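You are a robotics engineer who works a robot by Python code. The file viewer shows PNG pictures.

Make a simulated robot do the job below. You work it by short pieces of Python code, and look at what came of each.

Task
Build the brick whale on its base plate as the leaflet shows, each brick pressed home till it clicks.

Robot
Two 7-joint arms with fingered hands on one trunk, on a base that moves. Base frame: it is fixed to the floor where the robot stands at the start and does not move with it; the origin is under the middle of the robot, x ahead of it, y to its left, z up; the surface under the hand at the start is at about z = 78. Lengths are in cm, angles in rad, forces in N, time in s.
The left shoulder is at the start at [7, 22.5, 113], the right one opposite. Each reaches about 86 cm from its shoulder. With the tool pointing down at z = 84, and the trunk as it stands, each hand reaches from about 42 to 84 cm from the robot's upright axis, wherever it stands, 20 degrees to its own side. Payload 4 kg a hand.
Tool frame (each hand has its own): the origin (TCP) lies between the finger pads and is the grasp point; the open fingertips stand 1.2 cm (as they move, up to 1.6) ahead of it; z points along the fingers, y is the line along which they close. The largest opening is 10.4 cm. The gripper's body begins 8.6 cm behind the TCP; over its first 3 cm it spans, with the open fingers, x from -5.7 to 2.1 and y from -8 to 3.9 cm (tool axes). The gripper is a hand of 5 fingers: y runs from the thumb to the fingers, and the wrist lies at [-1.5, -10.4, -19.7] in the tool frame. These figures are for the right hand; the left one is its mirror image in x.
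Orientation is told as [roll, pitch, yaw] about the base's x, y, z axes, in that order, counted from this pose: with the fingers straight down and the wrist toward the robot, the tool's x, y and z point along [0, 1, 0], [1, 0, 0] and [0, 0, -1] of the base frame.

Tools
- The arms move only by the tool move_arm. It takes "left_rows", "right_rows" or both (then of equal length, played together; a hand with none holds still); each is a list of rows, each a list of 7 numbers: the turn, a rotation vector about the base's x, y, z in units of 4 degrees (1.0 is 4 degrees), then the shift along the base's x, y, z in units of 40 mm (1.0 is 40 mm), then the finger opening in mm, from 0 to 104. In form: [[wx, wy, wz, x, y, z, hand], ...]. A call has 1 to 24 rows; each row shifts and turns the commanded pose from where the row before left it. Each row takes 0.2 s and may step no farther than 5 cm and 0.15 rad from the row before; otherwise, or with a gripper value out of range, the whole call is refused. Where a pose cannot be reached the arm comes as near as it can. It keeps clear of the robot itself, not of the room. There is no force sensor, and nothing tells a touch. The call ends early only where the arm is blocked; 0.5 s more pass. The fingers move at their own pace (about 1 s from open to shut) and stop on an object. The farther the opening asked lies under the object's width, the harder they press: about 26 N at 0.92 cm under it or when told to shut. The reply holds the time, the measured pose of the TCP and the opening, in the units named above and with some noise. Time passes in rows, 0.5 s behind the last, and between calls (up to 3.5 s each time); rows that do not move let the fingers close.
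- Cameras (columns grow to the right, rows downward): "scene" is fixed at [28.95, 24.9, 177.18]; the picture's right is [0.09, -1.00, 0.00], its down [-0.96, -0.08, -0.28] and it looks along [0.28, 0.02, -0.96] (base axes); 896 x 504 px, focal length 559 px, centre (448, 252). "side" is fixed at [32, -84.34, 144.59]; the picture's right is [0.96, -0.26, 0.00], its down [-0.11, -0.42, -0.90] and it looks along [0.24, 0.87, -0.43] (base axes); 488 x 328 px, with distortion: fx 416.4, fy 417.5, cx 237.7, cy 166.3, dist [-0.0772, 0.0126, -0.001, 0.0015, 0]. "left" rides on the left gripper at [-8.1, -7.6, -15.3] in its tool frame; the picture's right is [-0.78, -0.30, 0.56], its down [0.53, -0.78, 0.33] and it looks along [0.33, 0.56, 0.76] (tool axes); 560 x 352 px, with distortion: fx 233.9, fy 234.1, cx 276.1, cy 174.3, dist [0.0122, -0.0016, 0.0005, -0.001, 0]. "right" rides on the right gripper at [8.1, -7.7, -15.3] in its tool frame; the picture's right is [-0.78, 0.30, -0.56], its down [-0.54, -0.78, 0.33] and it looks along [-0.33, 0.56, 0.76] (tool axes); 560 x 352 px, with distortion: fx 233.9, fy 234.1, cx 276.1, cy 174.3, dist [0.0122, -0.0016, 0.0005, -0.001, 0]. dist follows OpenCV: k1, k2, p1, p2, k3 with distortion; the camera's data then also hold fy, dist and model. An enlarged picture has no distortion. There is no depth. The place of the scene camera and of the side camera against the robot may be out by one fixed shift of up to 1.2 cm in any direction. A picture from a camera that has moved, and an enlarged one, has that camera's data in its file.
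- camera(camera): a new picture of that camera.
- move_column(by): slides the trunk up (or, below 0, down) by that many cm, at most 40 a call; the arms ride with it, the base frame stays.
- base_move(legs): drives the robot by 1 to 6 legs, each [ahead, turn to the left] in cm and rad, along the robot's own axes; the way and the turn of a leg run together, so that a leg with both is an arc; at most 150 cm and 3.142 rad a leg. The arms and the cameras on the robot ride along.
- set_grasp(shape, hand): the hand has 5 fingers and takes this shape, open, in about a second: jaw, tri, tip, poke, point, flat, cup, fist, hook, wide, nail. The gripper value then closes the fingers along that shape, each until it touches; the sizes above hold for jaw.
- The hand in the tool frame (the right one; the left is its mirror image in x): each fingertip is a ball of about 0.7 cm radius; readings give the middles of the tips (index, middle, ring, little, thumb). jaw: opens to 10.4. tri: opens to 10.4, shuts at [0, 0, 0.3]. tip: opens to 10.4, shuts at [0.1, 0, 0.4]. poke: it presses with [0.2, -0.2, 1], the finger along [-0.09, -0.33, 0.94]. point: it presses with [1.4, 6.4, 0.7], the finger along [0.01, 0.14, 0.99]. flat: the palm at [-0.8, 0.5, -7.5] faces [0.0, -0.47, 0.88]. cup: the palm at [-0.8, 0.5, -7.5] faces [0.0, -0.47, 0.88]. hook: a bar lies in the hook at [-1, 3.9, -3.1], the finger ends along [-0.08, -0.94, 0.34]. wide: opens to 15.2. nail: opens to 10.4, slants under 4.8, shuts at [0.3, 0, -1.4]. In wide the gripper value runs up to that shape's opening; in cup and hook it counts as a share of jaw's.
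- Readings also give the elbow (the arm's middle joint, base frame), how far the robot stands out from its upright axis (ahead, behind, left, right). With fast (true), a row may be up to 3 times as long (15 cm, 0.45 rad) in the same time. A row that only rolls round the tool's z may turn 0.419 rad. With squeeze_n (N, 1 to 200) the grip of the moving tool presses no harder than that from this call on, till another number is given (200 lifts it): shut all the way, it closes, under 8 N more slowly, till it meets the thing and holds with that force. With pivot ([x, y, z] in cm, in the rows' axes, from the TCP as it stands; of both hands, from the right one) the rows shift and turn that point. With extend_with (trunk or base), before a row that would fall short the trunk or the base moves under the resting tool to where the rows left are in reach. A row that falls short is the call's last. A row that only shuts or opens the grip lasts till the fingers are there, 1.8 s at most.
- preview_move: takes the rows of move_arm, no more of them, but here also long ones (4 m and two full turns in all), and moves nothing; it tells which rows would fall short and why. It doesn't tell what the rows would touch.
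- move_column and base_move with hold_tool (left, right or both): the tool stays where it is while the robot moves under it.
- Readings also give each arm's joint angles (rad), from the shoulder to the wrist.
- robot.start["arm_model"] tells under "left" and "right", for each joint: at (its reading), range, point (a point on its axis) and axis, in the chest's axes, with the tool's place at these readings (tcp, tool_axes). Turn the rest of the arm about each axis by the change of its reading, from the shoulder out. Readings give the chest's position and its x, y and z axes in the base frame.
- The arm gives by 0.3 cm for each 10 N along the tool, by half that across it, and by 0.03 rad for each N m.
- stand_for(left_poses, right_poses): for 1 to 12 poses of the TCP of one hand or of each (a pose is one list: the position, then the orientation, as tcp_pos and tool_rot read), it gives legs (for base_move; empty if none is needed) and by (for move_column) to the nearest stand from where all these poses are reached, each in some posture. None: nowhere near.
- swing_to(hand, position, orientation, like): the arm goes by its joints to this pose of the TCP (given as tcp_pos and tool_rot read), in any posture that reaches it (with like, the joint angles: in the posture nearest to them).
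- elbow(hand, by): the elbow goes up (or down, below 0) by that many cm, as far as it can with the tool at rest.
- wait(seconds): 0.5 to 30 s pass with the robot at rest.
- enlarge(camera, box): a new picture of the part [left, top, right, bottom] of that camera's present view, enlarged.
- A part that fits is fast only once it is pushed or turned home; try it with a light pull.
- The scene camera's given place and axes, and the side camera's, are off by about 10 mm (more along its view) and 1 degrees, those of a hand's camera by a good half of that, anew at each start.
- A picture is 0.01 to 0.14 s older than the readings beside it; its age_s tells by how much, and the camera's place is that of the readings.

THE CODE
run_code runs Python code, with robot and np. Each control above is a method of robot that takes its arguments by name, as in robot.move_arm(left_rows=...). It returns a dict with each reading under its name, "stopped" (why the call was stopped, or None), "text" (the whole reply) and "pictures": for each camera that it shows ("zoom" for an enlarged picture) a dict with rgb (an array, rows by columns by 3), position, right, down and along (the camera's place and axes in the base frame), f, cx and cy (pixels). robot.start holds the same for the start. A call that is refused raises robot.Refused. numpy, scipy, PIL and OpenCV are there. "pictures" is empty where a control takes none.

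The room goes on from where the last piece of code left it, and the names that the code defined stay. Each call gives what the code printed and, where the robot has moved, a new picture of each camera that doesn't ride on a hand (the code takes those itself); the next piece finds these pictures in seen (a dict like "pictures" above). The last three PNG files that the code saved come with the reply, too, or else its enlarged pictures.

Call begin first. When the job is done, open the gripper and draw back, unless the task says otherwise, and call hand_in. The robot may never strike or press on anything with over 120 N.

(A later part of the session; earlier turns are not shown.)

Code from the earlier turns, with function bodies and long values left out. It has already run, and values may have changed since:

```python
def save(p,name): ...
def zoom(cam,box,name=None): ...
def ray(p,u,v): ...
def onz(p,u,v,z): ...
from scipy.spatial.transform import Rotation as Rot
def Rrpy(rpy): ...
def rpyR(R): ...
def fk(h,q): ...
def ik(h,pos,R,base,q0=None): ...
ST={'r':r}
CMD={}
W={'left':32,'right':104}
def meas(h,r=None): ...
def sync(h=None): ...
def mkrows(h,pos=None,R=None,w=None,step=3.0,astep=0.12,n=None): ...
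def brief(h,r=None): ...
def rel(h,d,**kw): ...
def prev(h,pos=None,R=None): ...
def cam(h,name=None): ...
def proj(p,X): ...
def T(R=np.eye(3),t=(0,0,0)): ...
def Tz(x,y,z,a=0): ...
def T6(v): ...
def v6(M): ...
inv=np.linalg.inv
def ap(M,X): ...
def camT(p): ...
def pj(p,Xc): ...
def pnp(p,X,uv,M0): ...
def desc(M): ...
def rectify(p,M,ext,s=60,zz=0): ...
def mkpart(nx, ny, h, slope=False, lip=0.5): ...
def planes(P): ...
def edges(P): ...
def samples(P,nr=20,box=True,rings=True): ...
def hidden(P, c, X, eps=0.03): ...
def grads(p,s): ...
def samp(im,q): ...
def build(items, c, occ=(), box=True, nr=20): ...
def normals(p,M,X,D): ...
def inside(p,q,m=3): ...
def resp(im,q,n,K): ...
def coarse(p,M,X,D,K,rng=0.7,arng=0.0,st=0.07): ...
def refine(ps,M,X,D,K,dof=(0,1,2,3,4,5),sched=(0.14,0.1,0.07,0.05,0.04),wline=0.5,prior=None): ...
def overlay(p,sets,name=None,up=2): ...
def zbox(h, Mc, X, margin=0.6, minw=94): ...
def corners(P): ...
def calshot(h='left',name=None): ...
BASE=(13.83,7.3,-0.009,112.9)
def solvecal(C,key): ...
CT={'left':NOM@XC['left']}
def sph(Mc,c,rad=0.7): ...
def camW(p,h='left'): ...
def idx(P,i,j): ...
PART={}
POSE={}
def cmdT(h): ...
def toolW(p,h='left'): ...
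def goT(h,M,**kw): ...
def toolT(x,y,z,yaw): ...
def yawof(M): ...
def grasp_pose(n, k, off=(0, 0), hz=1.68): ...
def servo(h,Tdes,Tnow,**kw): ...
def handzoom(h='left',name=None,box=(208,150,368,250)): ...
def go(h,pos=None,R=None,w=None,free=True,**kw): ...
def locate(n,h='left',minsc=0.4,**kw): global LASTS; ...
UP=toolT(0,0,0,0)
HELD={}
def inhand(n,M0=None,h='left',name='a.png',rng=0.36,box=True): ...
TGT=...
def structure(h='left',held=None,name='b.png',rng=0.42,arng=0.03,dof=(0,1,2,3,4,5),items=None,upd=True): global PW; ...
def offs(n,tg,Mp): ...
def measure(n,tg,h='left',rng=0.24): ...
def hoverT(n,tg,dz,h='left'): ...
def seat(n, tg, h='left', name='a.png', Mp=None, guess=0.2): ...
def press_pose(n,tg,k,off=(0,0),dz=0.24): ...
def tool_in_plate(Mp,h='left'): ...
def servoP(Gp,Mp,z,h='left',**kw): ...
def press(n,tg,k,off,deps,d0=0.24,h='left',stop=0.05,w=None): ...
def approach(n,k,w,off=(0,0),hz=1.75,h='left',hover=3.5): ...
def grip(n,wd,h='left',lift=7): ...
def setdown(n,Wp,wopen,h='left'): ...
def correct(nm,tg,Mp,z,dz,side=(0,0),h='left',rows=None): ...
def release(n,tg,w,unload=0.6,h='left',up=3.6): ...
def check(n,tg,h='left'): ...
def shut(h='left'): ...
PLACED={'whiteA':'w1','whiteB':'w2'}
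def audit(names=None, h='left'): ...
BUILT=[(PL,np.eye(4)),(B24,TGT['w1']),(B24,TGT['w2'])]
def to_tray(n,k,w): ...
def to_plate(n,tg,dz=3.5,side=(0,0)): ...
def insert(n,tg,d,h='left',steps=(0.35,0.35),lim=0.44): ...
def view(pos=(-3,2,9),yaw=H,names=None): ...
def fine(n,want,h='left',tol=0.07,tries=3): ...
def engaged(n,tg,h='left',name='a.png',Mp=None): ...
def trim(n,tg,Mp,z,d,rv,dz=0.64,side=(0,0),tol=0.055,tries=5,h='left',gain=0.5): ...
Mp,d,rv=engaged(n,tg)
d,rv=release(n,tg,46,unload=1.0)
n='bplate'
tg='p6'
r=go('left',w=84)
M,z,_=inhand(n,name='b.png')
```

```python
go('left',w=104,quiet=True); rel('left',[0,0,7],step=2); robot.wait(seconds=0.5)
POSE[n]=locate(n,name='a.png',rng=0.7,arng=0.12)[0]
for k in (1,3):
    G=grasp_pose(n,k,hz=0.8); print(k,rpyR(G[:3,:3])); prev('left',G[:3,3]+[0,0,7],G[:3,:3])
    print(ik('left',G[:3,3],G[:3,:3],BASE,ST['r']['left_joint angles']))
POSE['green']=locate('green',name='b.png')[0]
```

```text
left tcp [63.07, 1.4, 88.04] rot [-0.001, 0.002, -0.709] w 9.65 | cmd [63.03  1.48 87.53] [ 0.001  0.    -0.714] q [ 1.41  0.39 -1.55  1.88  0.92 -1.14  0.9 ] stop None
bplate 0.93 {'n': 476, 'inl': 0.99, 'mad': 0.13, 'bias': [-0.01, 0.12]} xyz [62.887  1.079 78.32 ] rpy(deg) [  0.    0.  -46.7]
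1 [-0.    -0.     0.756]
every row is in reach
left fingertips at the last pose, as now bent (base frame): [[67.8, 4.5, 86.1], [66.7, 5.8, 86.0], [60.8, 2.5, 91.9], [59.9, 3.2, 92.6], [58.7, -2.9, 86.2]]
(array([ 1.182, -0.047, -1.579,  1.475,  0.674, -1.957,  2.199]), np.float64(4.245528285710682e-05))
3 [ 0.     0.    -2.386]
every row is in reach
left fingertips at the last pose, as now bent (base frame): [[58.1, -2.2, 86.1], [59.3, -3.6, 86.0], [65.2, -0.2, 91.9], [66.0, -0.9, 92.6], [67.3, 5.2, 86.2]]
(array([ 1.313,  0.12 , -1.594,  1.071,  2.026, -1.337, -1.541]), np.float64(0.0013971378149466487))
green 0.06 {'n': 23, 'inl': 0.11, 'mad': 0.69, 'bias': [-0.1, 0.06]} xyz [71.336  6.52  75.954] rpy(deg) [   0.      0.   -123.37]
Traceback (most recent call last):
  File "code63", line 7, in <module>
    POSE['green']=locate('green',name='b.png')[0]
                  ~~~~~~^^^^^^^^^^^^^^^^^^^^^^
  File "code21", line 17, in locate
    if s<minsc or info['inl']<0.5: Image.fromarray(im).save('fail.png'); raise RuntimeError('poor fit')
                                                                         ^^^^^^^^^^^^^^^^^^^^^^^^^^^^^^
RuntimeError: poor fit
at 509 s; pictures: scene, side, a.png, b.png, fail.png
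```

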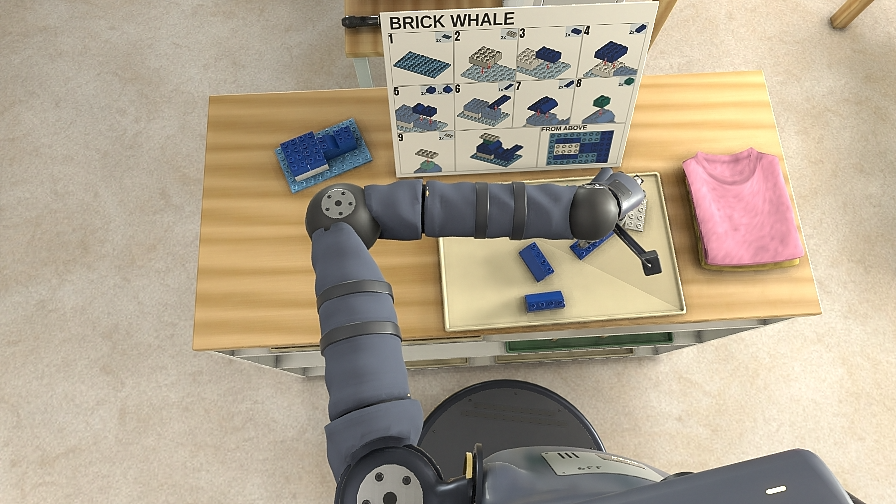

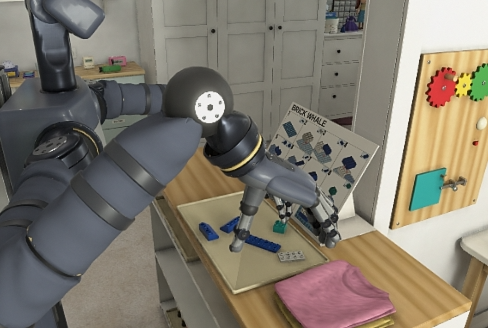

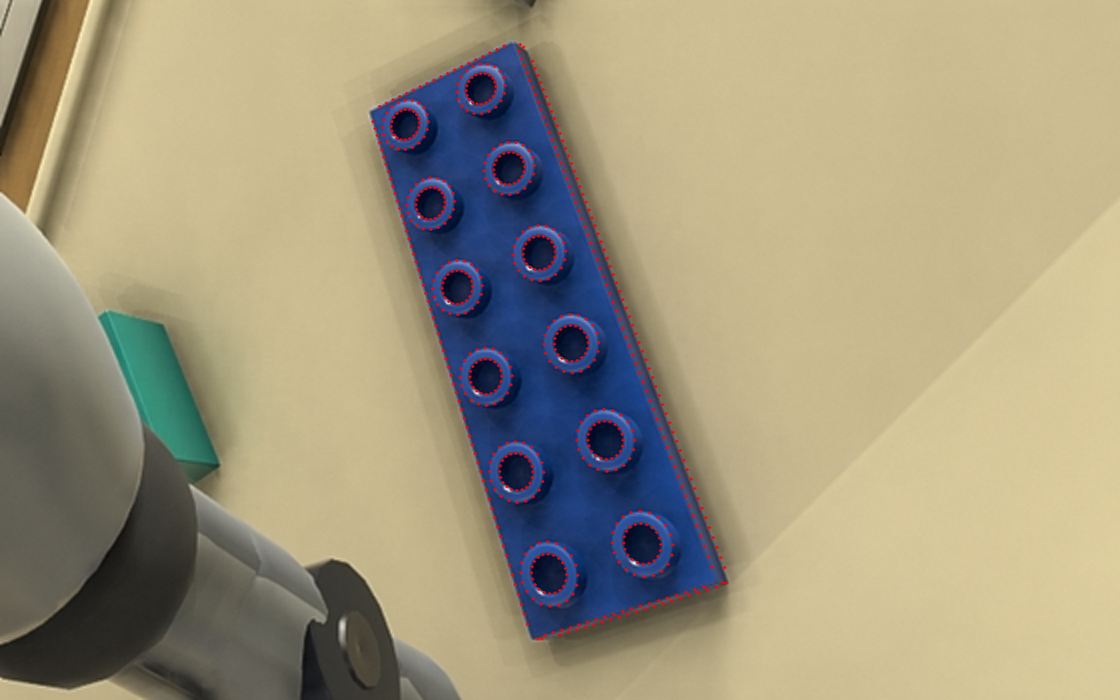

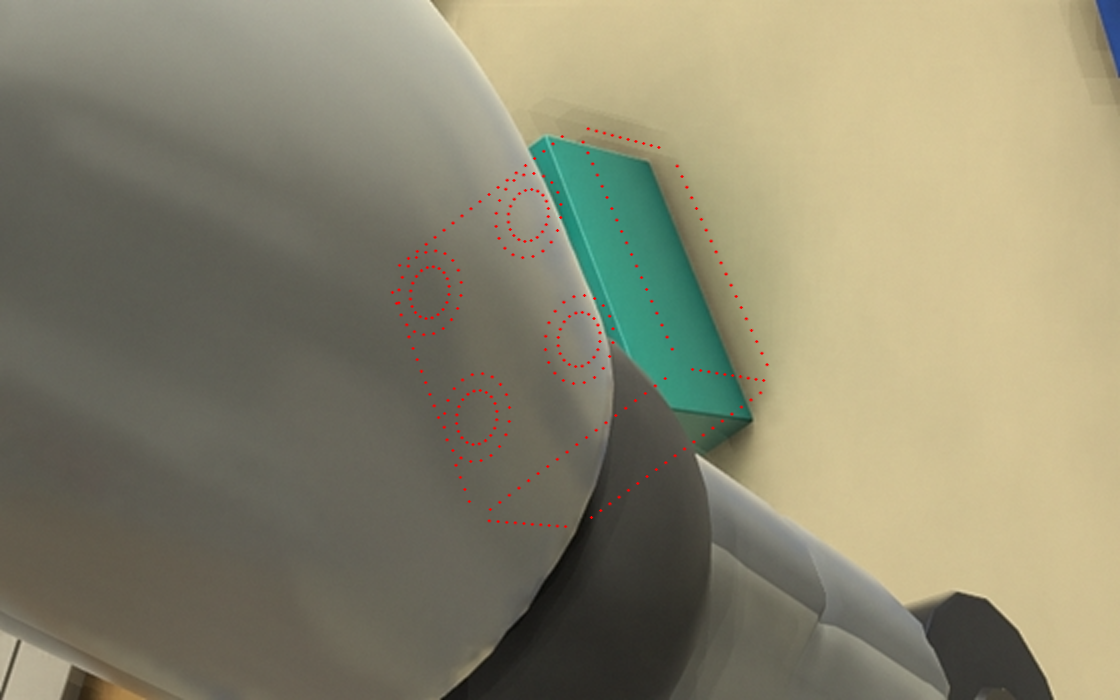

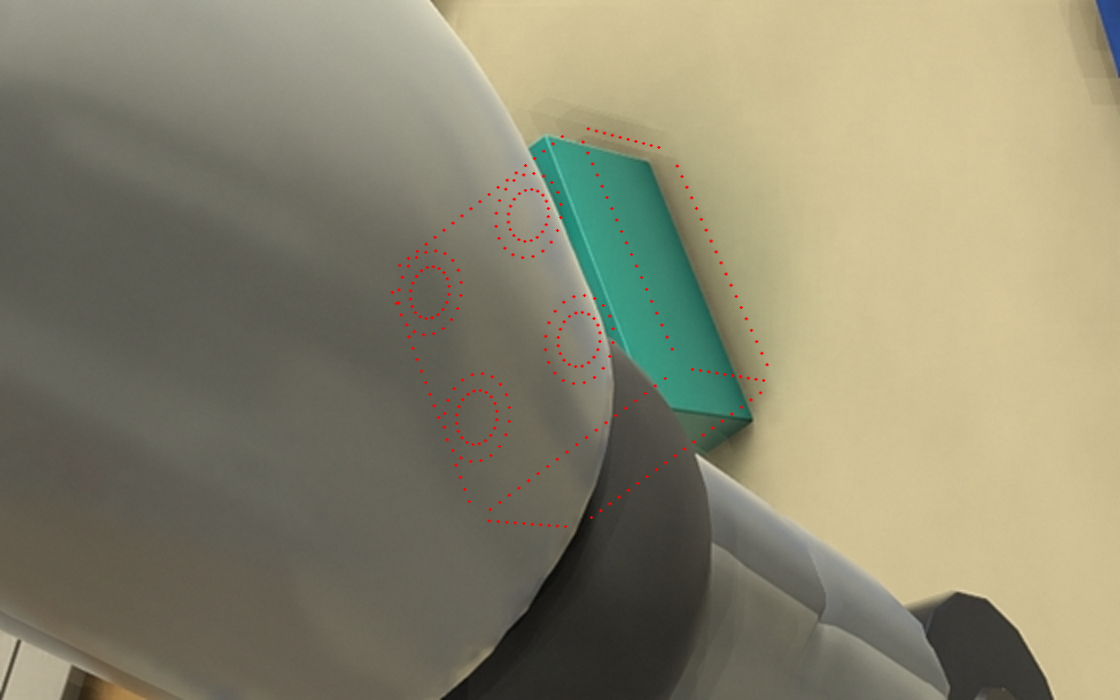

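```python
rel('left',[-3,3,3],quiet=True)
ST['r']=robot.set_grasp(shape='nail',hand='left'); W['left']=104
r=go('left',w=43); r=robot.wait(seconds=0.7); print(r['left_fingertips'],r['left_width'])
G=grasp_pose(n,1,hz=5); goT('left',Tz(0,0,5)@G,quiet=True); goT('left',G); robot.wait(seconds=0.5)
Wp,im,z,M=locate(n,name='a.png',minsc=0.3); POSE[n]=Wp; HELD[n]=M
handzoom(name='b.png',box=(200,140,392,260));
```

```text
left tcp [60.22, 4.3, 90.9] rot [-0.001, 0.0, -0.709] w 4.18 | cmd [60.03  4.48 90.53] [ 0.001  0.    -0.714] q [ 1.46  0.49 -1.53  2.05  0.96 -1.19  0.95] stop None
[[-0.1, 2.8, -1.34], [0.94, -0.39, -4.76], [2.53, -0.68, -5.51], [3.61, -0.83, -6.16], [-0.07, -2.93, -1.38]] 4.22
left tcp [62.97, 1.08, 83.67] rot [0.003, 0.002, 0.755] w 4.22 | cmd [62.89  1.08 83.32] [-0.    -0.     0.756] q [ 1.42 -0.05 -1.72  1.52  0.96 -1.88  2.32] stop None
bplate 0.68 {'n': 380, 'inl': 0.75, 'mad': 0.2, 'bias': [-0.1, 0.29]} xyz [62.98   1.122 78.299] rpy(deg) [  0.     0.   -46.74]
at 520 s; pictures: scene, side, a.png, b.png
```

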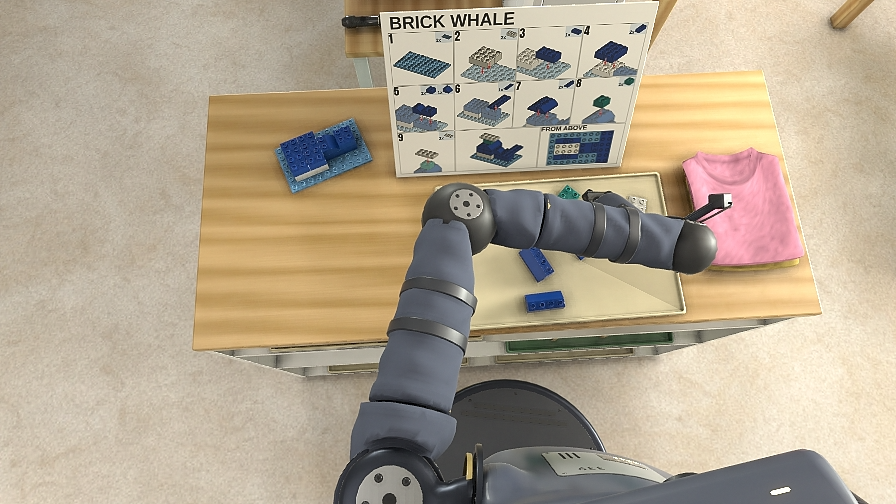

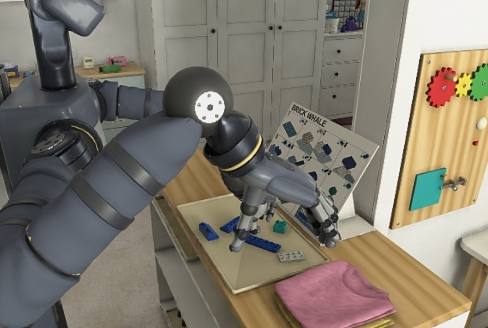

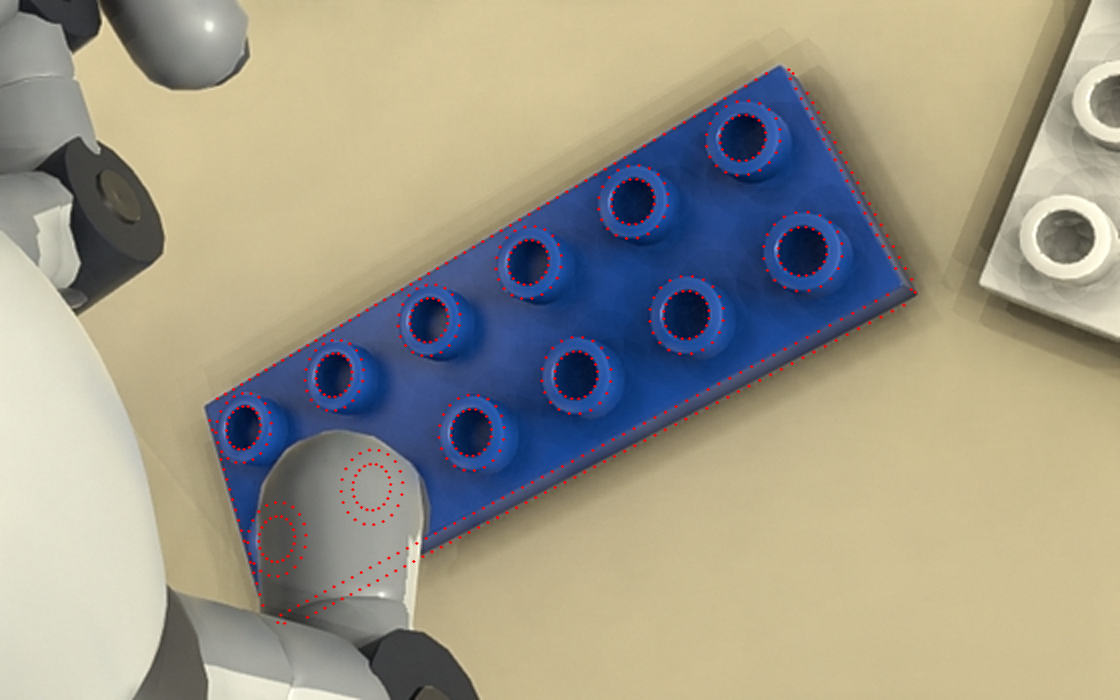

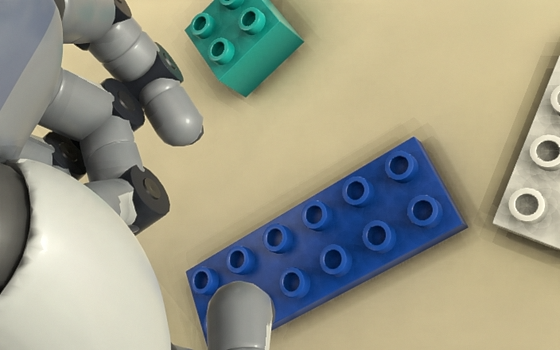

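```python
G=grasp_pose(n,1,off=(0,0.07),hz=0.6); servo('left',G,toolW(z),step=1.0); robot.wait(seconds=0.5)
p=cam('left'); HELD[n]=inv(camW(p))@POSE[n]; fine(n,(-0.07,-0.08,-0.2),tol=0.1)
for i in range(4):
    Wp=camW(cam('left'))@HELD[n]; rel('left',[0,0,-0.22],n=1,quiet=True,free=False); robot.wait(seconds=0.5); HELD[n]=inv(camW(cam('left')))@Wp
    M,z,_=inhand(n,name='a.png'); brief('left')
print(ST['r']['left_fingertips'])
```

```text
left tcp [63.18, 1.05, 78.97] rot [0.003, 0.002, 0.755] w 4.22 | cmd [62.99  1.15 78.74] [-0.002 -0.001  0.754] q [ 1.31 -0.06 -1.73  1.47  0.86 -1.85  2.3 ] stop None
bplate in hand 0.62 {'n': 666, 'inl': 0.69, 'mad': 0.28, 'bias': [0.01, 0.18]} xyz [-0.001  0.105 -0.719] rpy(deg) [  0.29   0.24 -89.99]
bplate in hand 0.6 {'n': 659, 'inl': 0.68, 'mad': 0.29, 'bias': [0.02, 0.15]} xyz [-0.107 -0.024 -0.322] rpy(deg) [  0.19   0.26 -89.94]
bplate in hand 0.61 {'n': 657, 'inl': 0.68, 'mad': 0.26, 'bias': [-0.0, 0.18]} xyz [-0.037 -0.144 -0.224] rpy(deg) [  0.26   0.31 -89.94]
bplate in hand 0.59 {'n': 633, 'inl': 0.65, 'mad': 0.28, 'bias': [0.01, 0.13]} xyz [-0.016 -0.125 -0.002] rpy(deg) [  0.23   0.25 -89.94]
left tcp [62.94, 1.24, 78.2] rot [0.003, 0.002, 0.755] w 4.22 | cmd [62.86  1.32 77.94] [-0.002 -0.001  0.754] q [ 1.26 -0.04 -1.68  1.47  0.78 -1.88  2.27] stop None
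bplate in hand 0.55 {'n': 616, 'inl': 0.64, 'mad': 0.29, 'bias': [0.02, 0.17]} xyz [ 0.001 -0.105  0.212] rpy(deg) [  0.28   0.18 -89.97]
left tcp [62.99, 1.27, 78.2] rot [0.001, 0.002, 0.755] w 4.22 | cmd [62.86  1.32 77.72] [-0.002 -0.001  0.754] q [ 1.25 -0.05 -1.69  1.47  0.78 -1.88  2.27] stop None
bplate in hand 0.53 {'n': 589, 'inl': 0.61, 'mad': 0.27, 'bias': [0.0, 0.16]} xyz [ 0.019 -0.079  0.43 ] rpy(deg) [  0.3    0.32 -89.94]
left tcp [62.94, 1.22, 77.83] rot [0.001, 0.002, 0.755] w 4.22 | cmd [62.86  1.32 77.5 ] [-0.002 -0.001  0.754] q [ 1.25 -0.05 -1.69  1.46  0.78 -1.88  2.27] stop None
bplate in hand 0.51 {'n': 581, 'inl': 0.61, 'mad': 0.3, 'bias': [0.02, 0.17]} xyz [ 0.02  -0.064  0.588] rpy(deg) [  0.25   0.29 -89.99]
left tcp [63.08, 1.17, 77.74] rot [0.001, 0.0, 0.755] w 4.24 | cmd [62.86  1.32 77.28] [-0.002 -0.001  0.754] q [ 1.25 -0.05 -1.69  1.46  0.78 -1.87  2.27] stop None
[[-0.11, 2.8, -1.43], [0.94, -0.39, -4.76], [2.53, -0.68, -5.51], [3.61, -0.83, -6.16], [-0.07, -2.88, -1.44]]
at 529 s; pictures: scene, side, b.png, a.png
```

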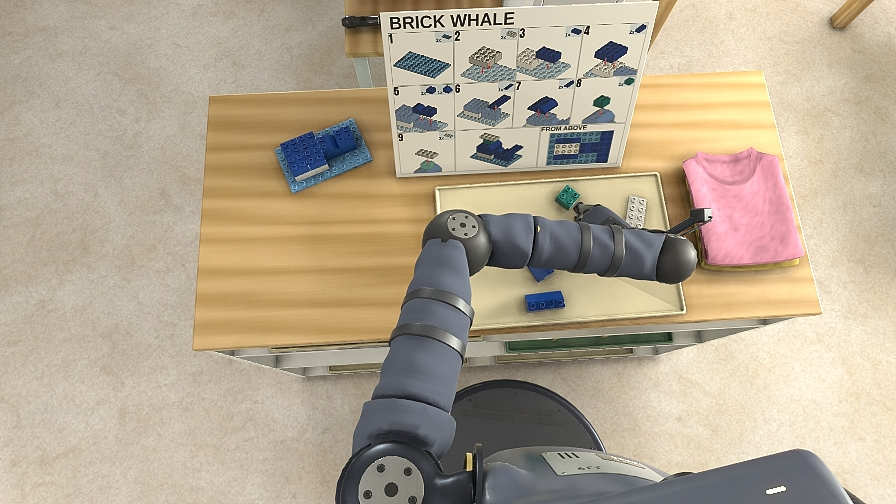

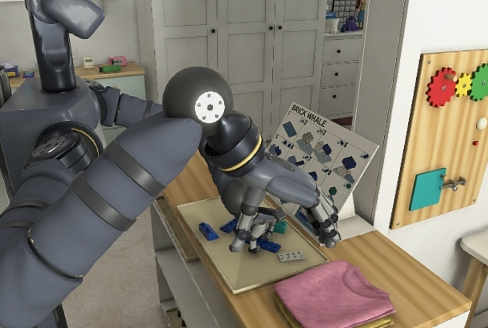

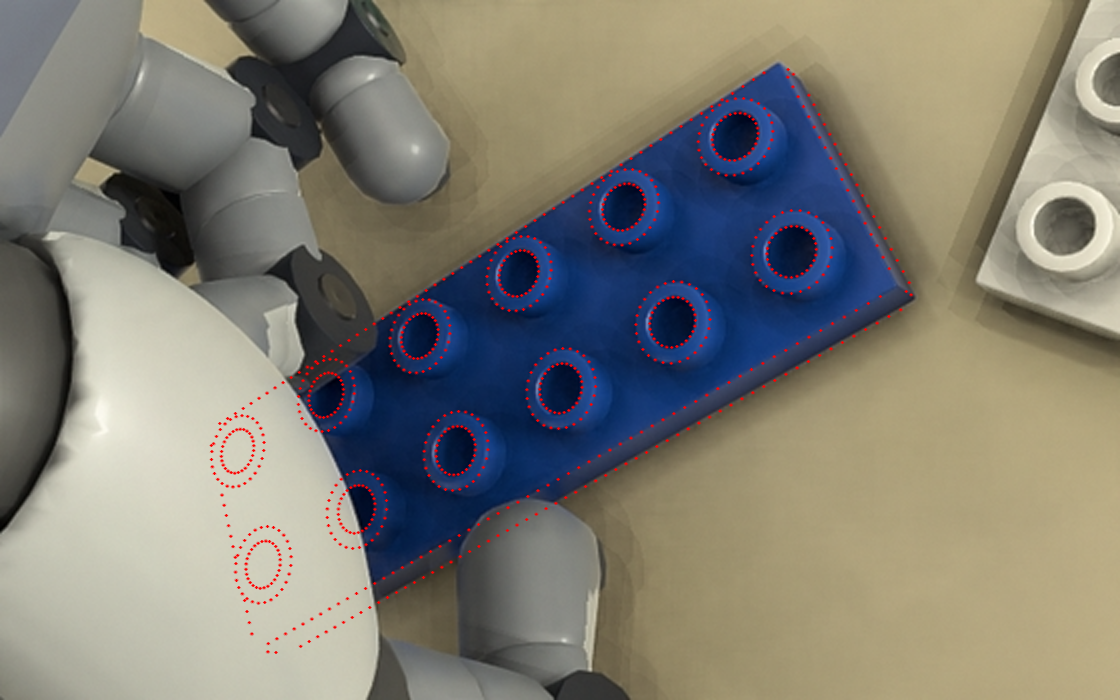

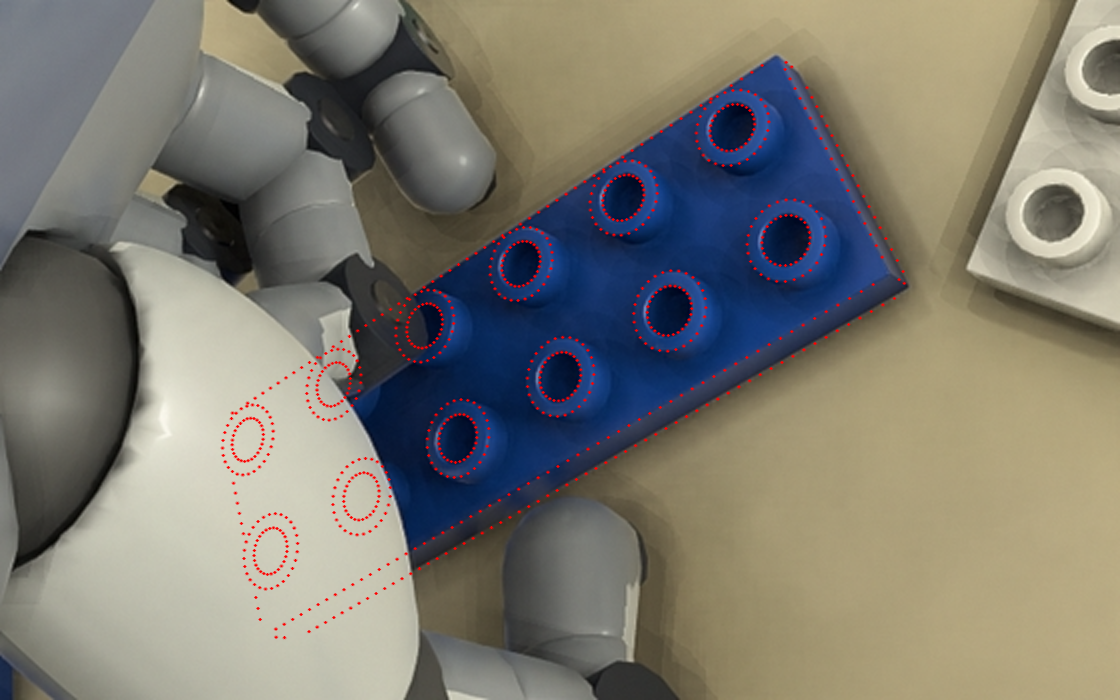

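```python
rel('left',[0,0,-0.08],n=1,quiet=True,free=False)
r=go('left',w=0,free=False,squeeze_n=5); r=robot.wait(seconds=0.5); print(r['left_fingertips'],r['left_width']); inhand(n,name='a.png')
rel('left',[0,0,1.6],n=2,free=False); r=robot.wait(seconds=1.0); print(r['left_fingertips'],r['left_width']); inhand(n,name='b.png');
```

```text
left tcp [62.88, 1.21, 77.68] rot [0.001, 0.0, 0.755] w 3.09 | cmd [62.86  1.32 77.2 ] [-0.002 -0.001  0.754] q [ 1.25 -0.05 -1.69  1.46  0.78 -1.87  2.27] stop None
[[-0.31, 1.73, -1.37], [0.91, -0.41, -4.96], [2.52, -0.76, -5.83], [3.6, -0.77, -6.43], [-0.17, -2.59, -1.52]] 2.77
bplate in hand 0.53 {'n': 570, 'inl': 0.6, 'mad': 0.3, 'bias': [-0.03, 0.22]} xyz [-0.373 -0.086  0.659] rpy(deg) [  0.13   0.32 -91.47]
left tcp [63.05, 1.35, 79.14] rot [0.0, 0.001, 0.755] w 2.55 | cmd [62.86  1.32 78.8 ] [-0.002 -0.001  0.754] q [ 1.26 -0.04 -1.67  1.48  0.79 -1.9   2.26] stop None
[[-0.37, 1.72, -1.28], [0.92, -0.31, -5.66], [2.49, -0.46, -6.4], [3.66, -0.63, -6.86], [-0.19, -2.5, -1.49]] 2.55
bplate in hand 0.54 {'n': 599, 'inl': 0.64, 'mad': 0.27, 'bias': [0.01, 0.16]} xyz [-0.267 -0.049  0.509] rpy(deg) [  0.01   5.27 -91.48]
at 533 s; pictures: scene, side, a.png, b.png
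```

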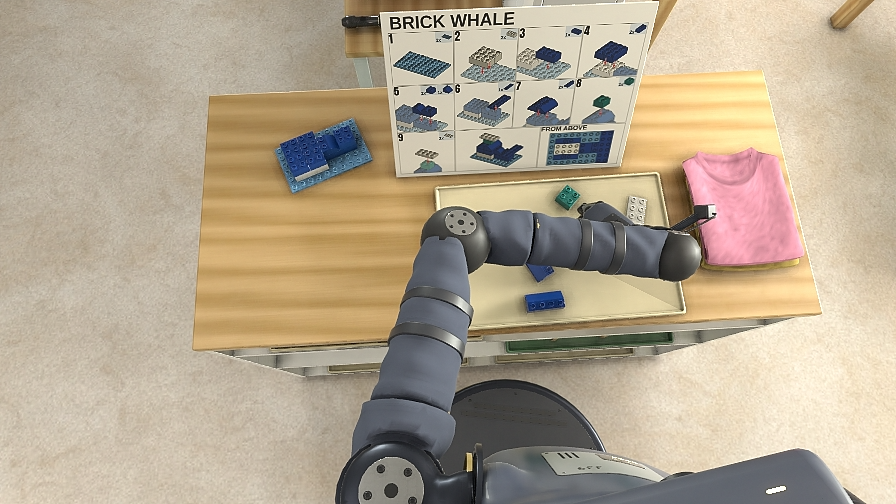

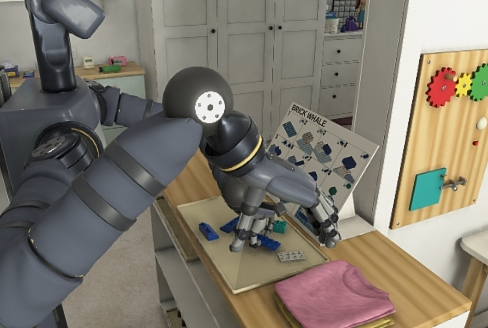

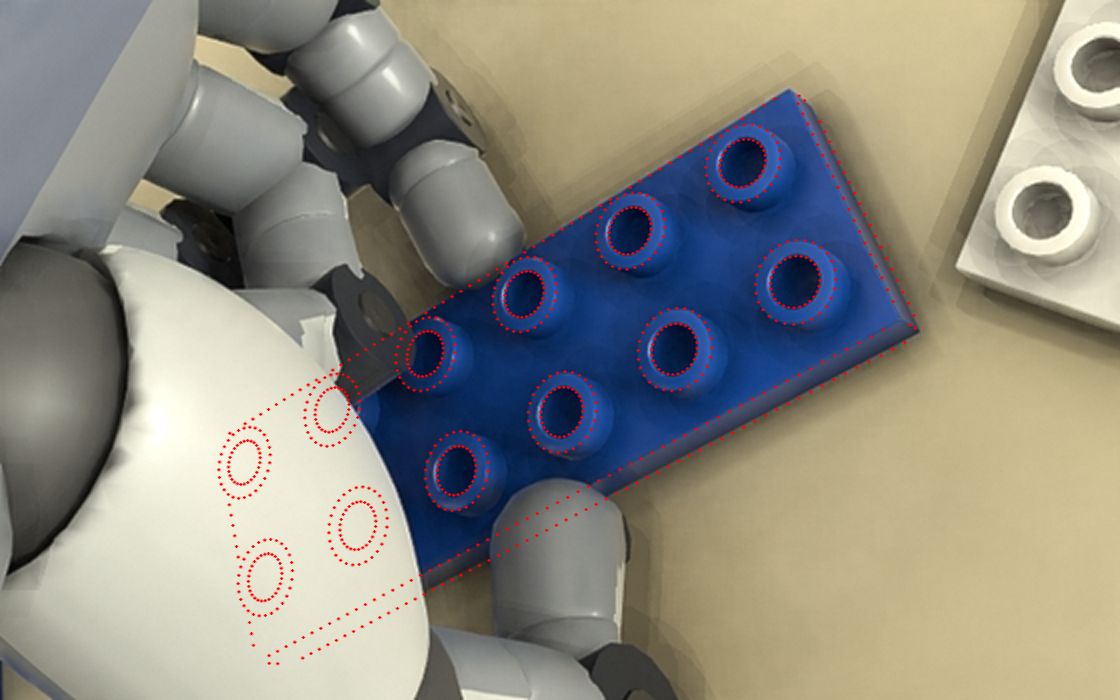

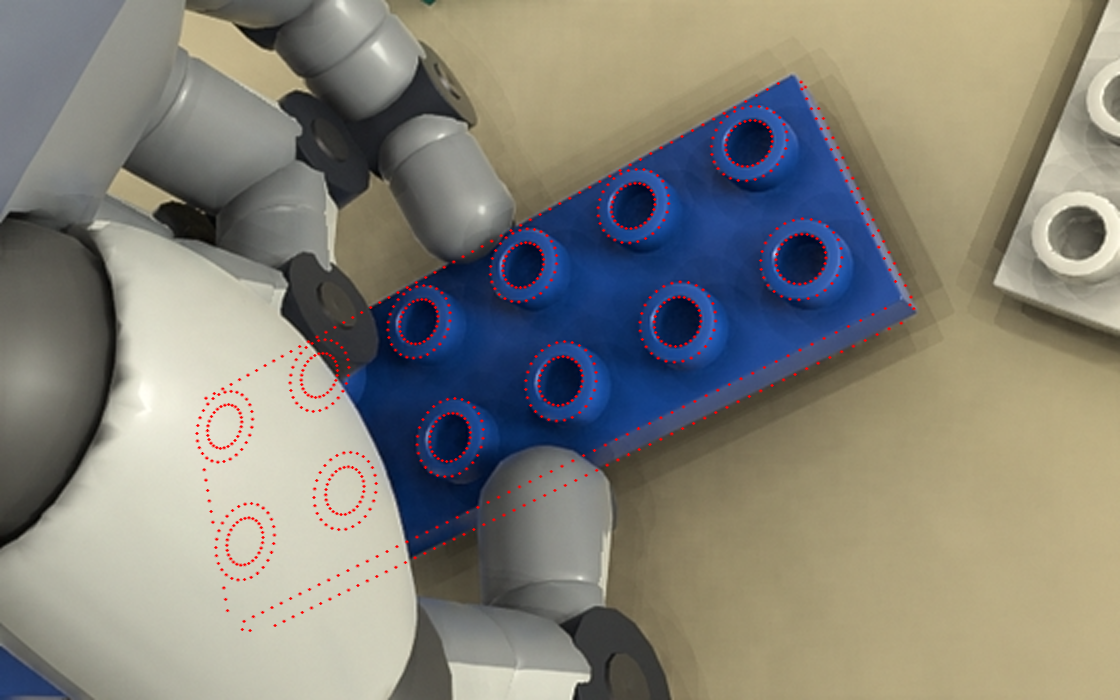

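```python
robot.wait(seconds=2); inhand(n,name='a.png',rng=0.12)
rel('left',[0,0,3.0],step=0.8); robot.wait(seconds=1); inhand(n,name='a.png',rng=0.12)
POSE['green']=locate('green',name='b.png',minsc=0.25)[0]
```

```text
bplate in hand 0.54 {'n': 596, 'inl': 0.63, 'mad': 0.28, 'bias': [-0.01, 0.19]} xyz [-0.268 -0.049  0.51 ] rpy(deg) [ -0.04   5.32 -91.44]
left tcp [63.01, 1.41, 82.21] rot [0.0, 0.002, 0.755] w 2.55 | cmd [62.86  1.32 81.8 ] [-0.002 -0.001  0.754] q [ 1.31 -0.04 -1.63  1.52  0.83 -1.95  2.26] stop None
bplate in hand 0.56 {'n': 586, 'inl': 0.58, 'mad': 0.29, 'bias': [0.01, 0.13]} xyz [-0.27  -0.049  0.511] rpy(deg) [ -0.02   5.53 -91.44]
green 0.69 {'n': 143, 'inl': 0.84, 'mad': 0.15, 'bias': [-0.02, 0.1]} xyz [70.032  6.375 78.322] rpy(deg) [   0.      0.   -125.42]
at 537 s; pictures: scene, side, a.png, b.png
```

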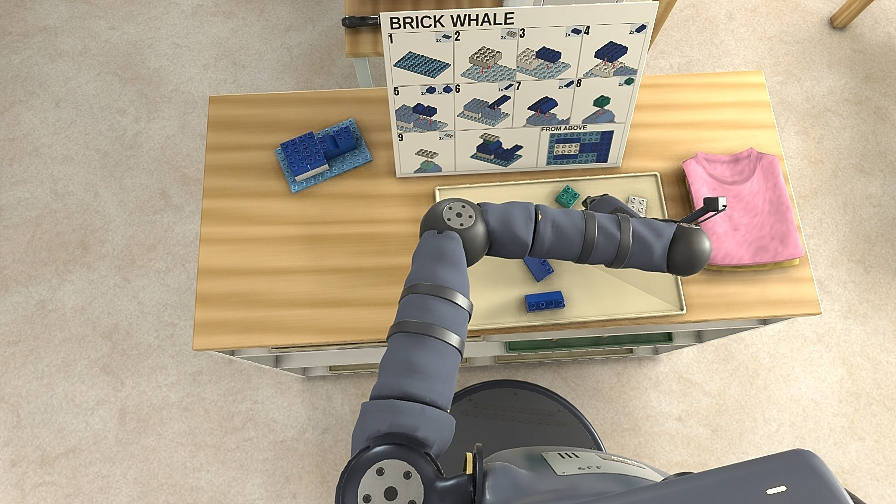

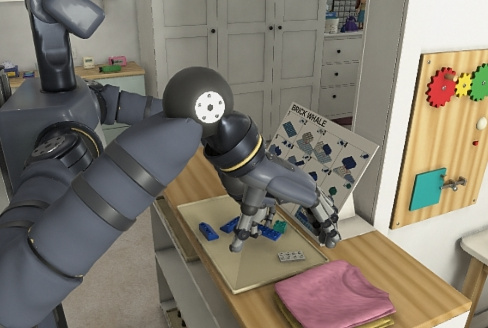

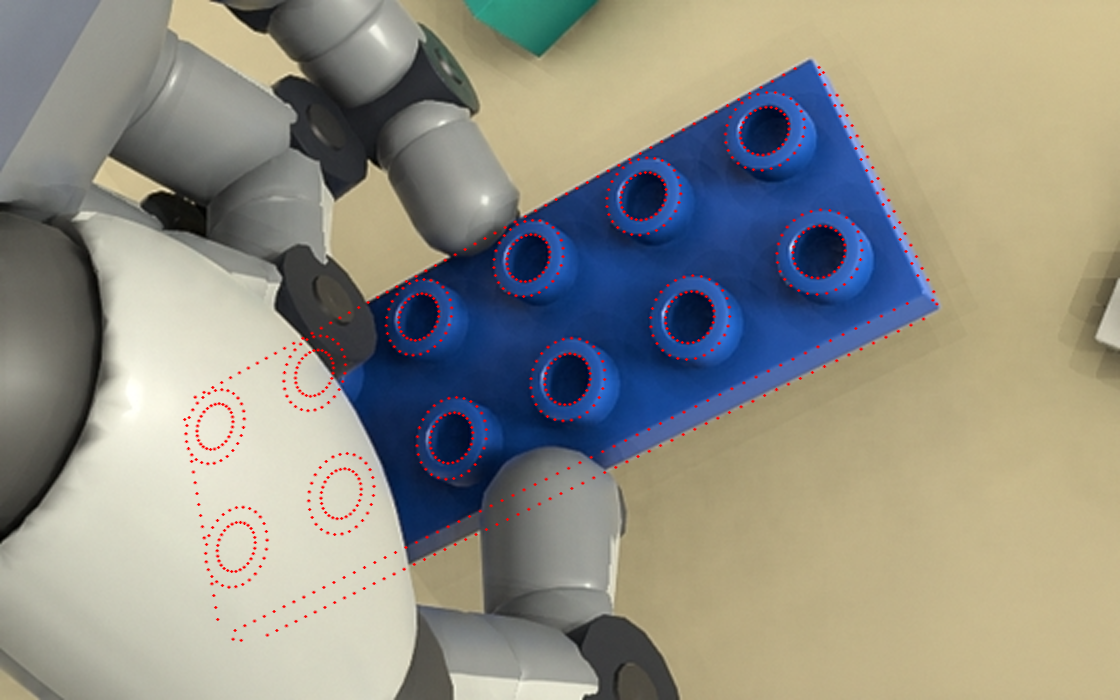

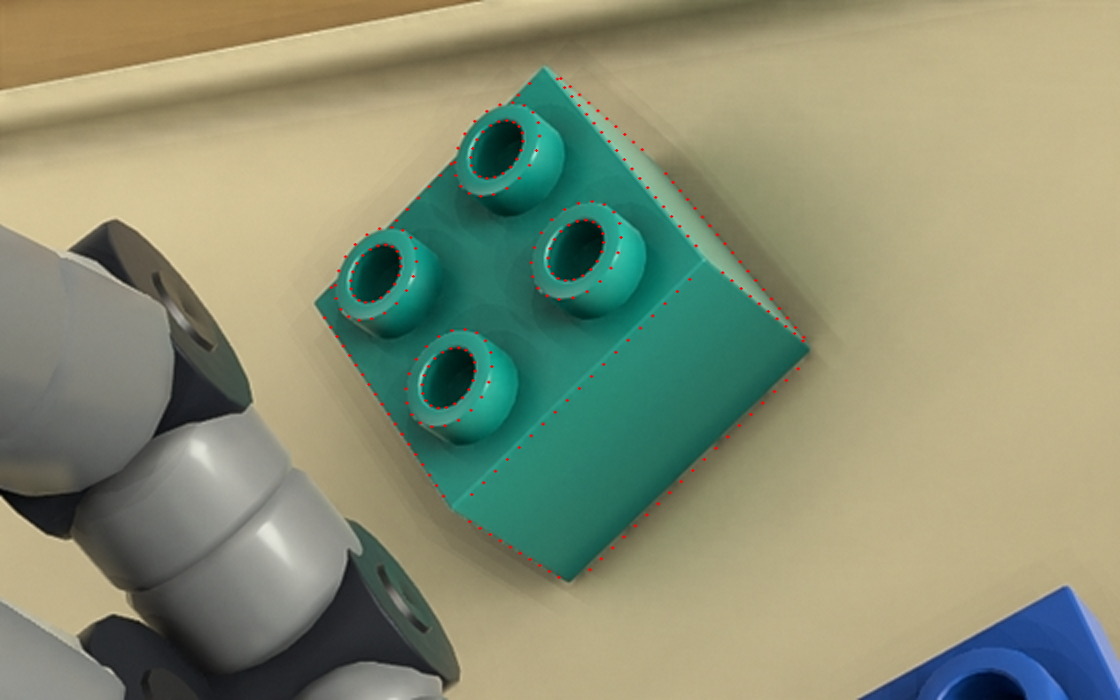

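```python
Wt=Tz(69.95,6.35,78.33+2.37,np.radians(-75))
Tt=Wt@inv(CT['left']@HELD[n]); print(Tt[:3,3],rpyR(Tt[:3,:3]))
c=CMD['left'][0].copy(); c[2]=Tt[2,3]+1.8; go('left',c,step=0.8,quiet=True)
goT('left',Tz(0,0,1.8)@Tt,step=1.0,astep=0.06); robot.wait(seconds=0.7)
M,z,_=inhand(n,name='a.png',rng=0.12); now=camW(z)@M; print(desc(now))
goT('left',Tz(0,0,0.45)@Wt@inv(now)@cmdT('left'),step=0.5); robot.wait(seconds=0.7)
M,z,_=inhand(n,name='b.png',rng=0.12); now=camW(z)@M; print(desc(now))
```

```text
[70.208  6.426 80.186] [-0.096  0.002  0.287]
left tcp [70.29, 6.38, 82.44] rot [-0.092, 0.001, 0.29] w 2.55 | cmd [70.21  6.43 81.99] [-0.096  0.002  0.287] q [ 1.4   0.28 -1.7   1.66  0.73 -1.45  1.84] stop None
bplate in hand 0.42 {'n': 564, 'inl': 0.59, 'mad': 0.21, 'bias': [0.01, 0.19]} xyz [-0.316 -0.034  0.412] rpy(deg) [  5.66   7.96 -91.46]
xyz [70.033  6.309 82.825] rpy(deg) [  5.91   2.68 -74.76]
left tcp [70.28, 6.27, 80.75] rot [-0.142, 0.109, 0.281] w 2.5 | cmd [70.05  6.41 80.29] [-0.141  0.106  0.283] q [ 1.36  0.31 -1.67  1.62  0.8  -1.36  1.78] stop None
bplate in hand 0.57 {'n': 570, 'inl': 0.59, 'mad': 0.22, 'bias': [-0.01, 0.18]} xyz [-0.298 -0.012  0.473] rpy(deg) [  2.19   8.63 -93.1 ]
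xyz [70.017  6.279 81.286] rpy(deg) [ -3.37   0.33 -77.06]
at 542 s; pictures: scene, side, a.png, b.png
```

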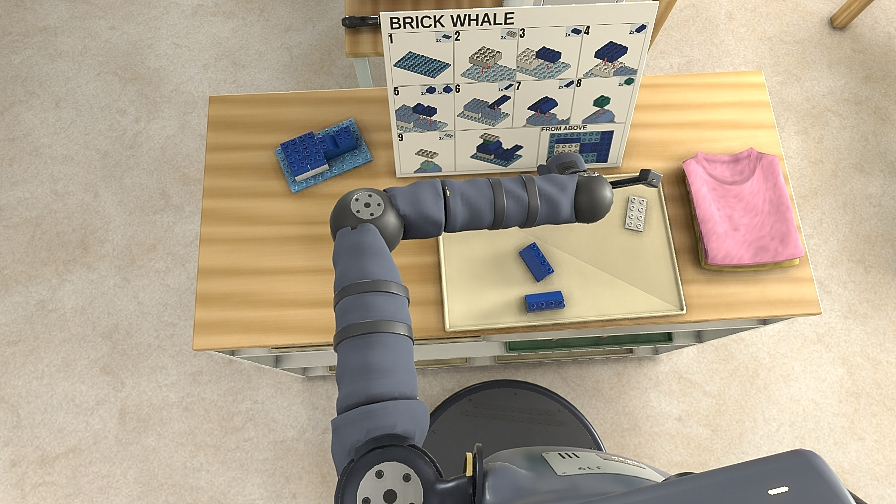

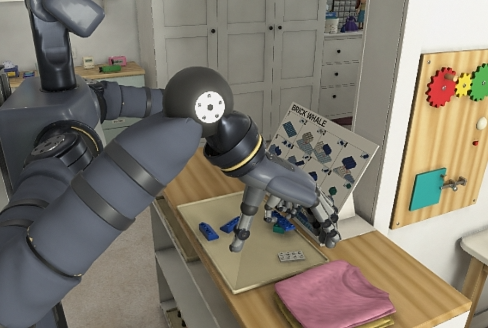

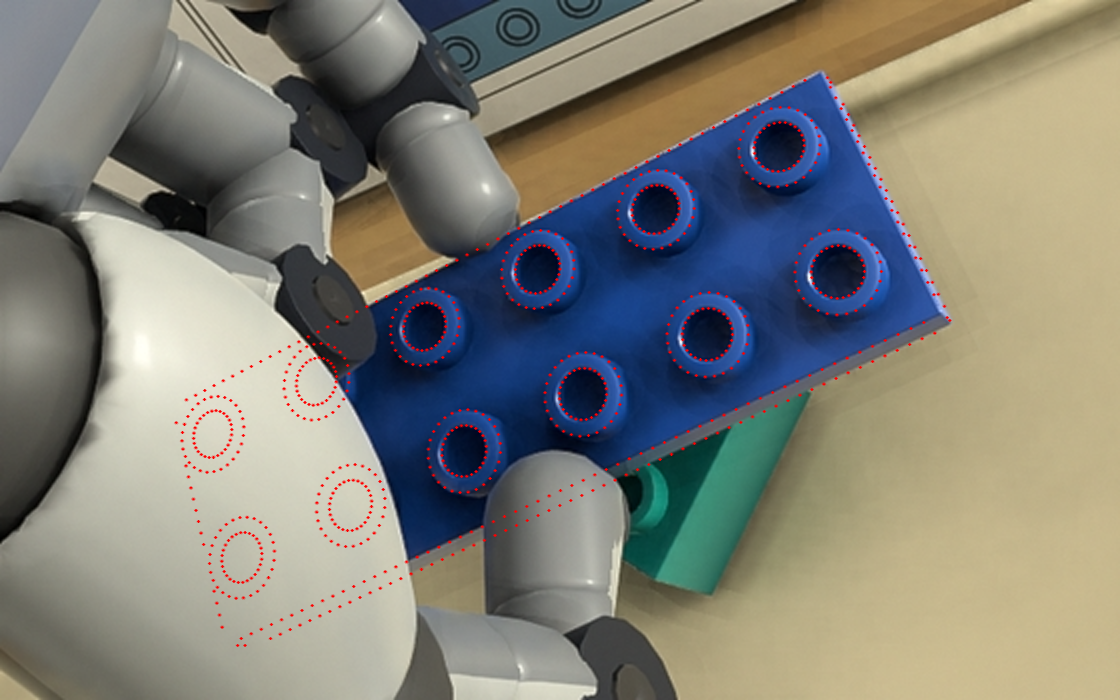

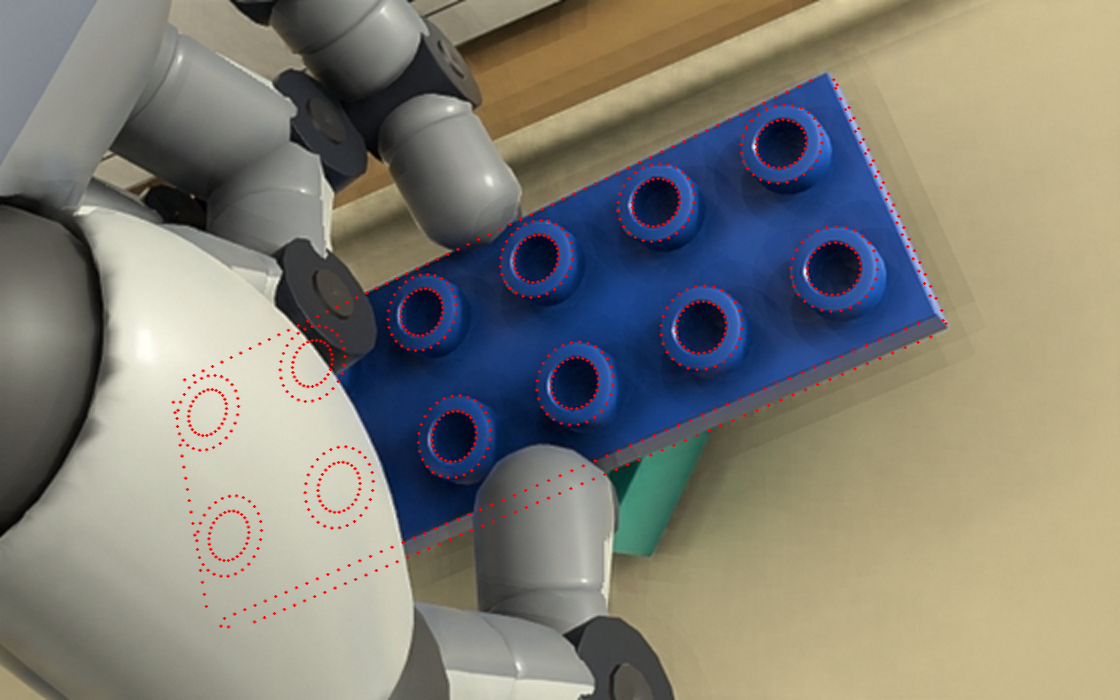

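```python
rel('left',[-0.04,0.05,-0.45],n=2,free=False); robot.wait(seconds=0.5); M,z,_=inhand(n,name='a.png',rng=0.12); now=camW(z)@M; print(desc(now))
dzz=now[2,3]-80.70
if dzz>0.03:
    rel('left',[0,0,-dzz-0.03],n=1,free=False); robot.wait(seconds=0.5); M,z,_=inhand(n,name='a.png',rng=0.12); now=camW(z)@M; print(desc(now))
go('left',w=45,free=False); robot.wait(seconds=0.5); M,z,_=inhand(n,name='a.png',rng=0.24); now=camW(z)@M; print(desc(now))
rel('left',[0,0,5],step=1.0); POSE[n]=Tz(*now[:3,3],yawof(now)); robot.wait(seconds=0.5)
POSE[n]=locate(n,name='b.png',minsc=0.3,dof=(0,1,2,3,4,5))[0]
```

```text
left tcp [70.22, 6.41, 80.25] rot [-0.142, 0.107, 0.282] w 2.69 | cmd [70.01  6.46 79.84] [-0.141  0.106  0.283] q [ 1.35  0.31 -1.67  1.62  0.78 -1.35  1.79] stop None
bplate in hand 0.56 {'n': 579, 'inl': 0.6, 'mad': 0.22, 'bias': [-0.01, 0.14]} xyz [-0.32  -0.016  0.503] rpy(deg) [  3.31   8.12 -92.89]
xyz [69.916  6.417 80.76 ] rpy(deg) [ -2.32  -0.3  -76.73]
left tcp [70.23, 6.4, 80.23] rot [-0.142, 0.105, 0.282] w 2.66 | cmd [70.01  6.46 79.75] [-0.141  0.106  0.283] q [ 1.35  0.31 -1.67  1.62  0.78 -1.35  1.79] stop None
bplate in hand 0.56 {'n': 589, 'inl': 0.61, 'mad': 0.2, 'bias': [-0.01, 0.15]} xyz [-0.32  -0.018  0.509] rpy(deg) [  3.68   7.91 -92.88]
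xyz [69.924  6.413 80.746] rpy(deg) [ -1.94  -0.51 -76.72]
left tcp [70.1, 6.45, 80.09] rot [-0.142, 0.107, 0.282] w 4.45 | cmd [70.01  6.46 79.75] [-0.141  0.106  0.283] q [ 1.34  0.31 -1.67  1.62  0.78 -1.35  1.79] stop None
bplate in hand 0.57 {'n': 585, 'inl': 0.6, 'mad': 0.22, 'bias': [-0.07, 0.15]} xyz [-0.347 -0.007  0.543] rpy(deg) [  5.97   8.47 -92.38]
xyz [69.843  6.444 80.605] rpy(deg) [  0.23   0.17 -76.38]
left tcp [70.15, 6.4, 85.14] rot [-0.142, 0.107, 0.282] w 4.45 | cmd [70.01  6.46 84.75] [-0.141  0.106  0.283] q [ 1.42  0.32 -1.63  1.66  0.87 -1.42  1.76] stop None
bplate 0.74 {'n': 410, 'inl': 0.84, 'mad': 0.16, 'bias': [-0.06, 0.12]} xyz [69.875  6.354 80.702] rpy(deg) [ -0.08  -0.03 -76.46]
at 548 s; pictures: scene, side, a.png, b.png
```

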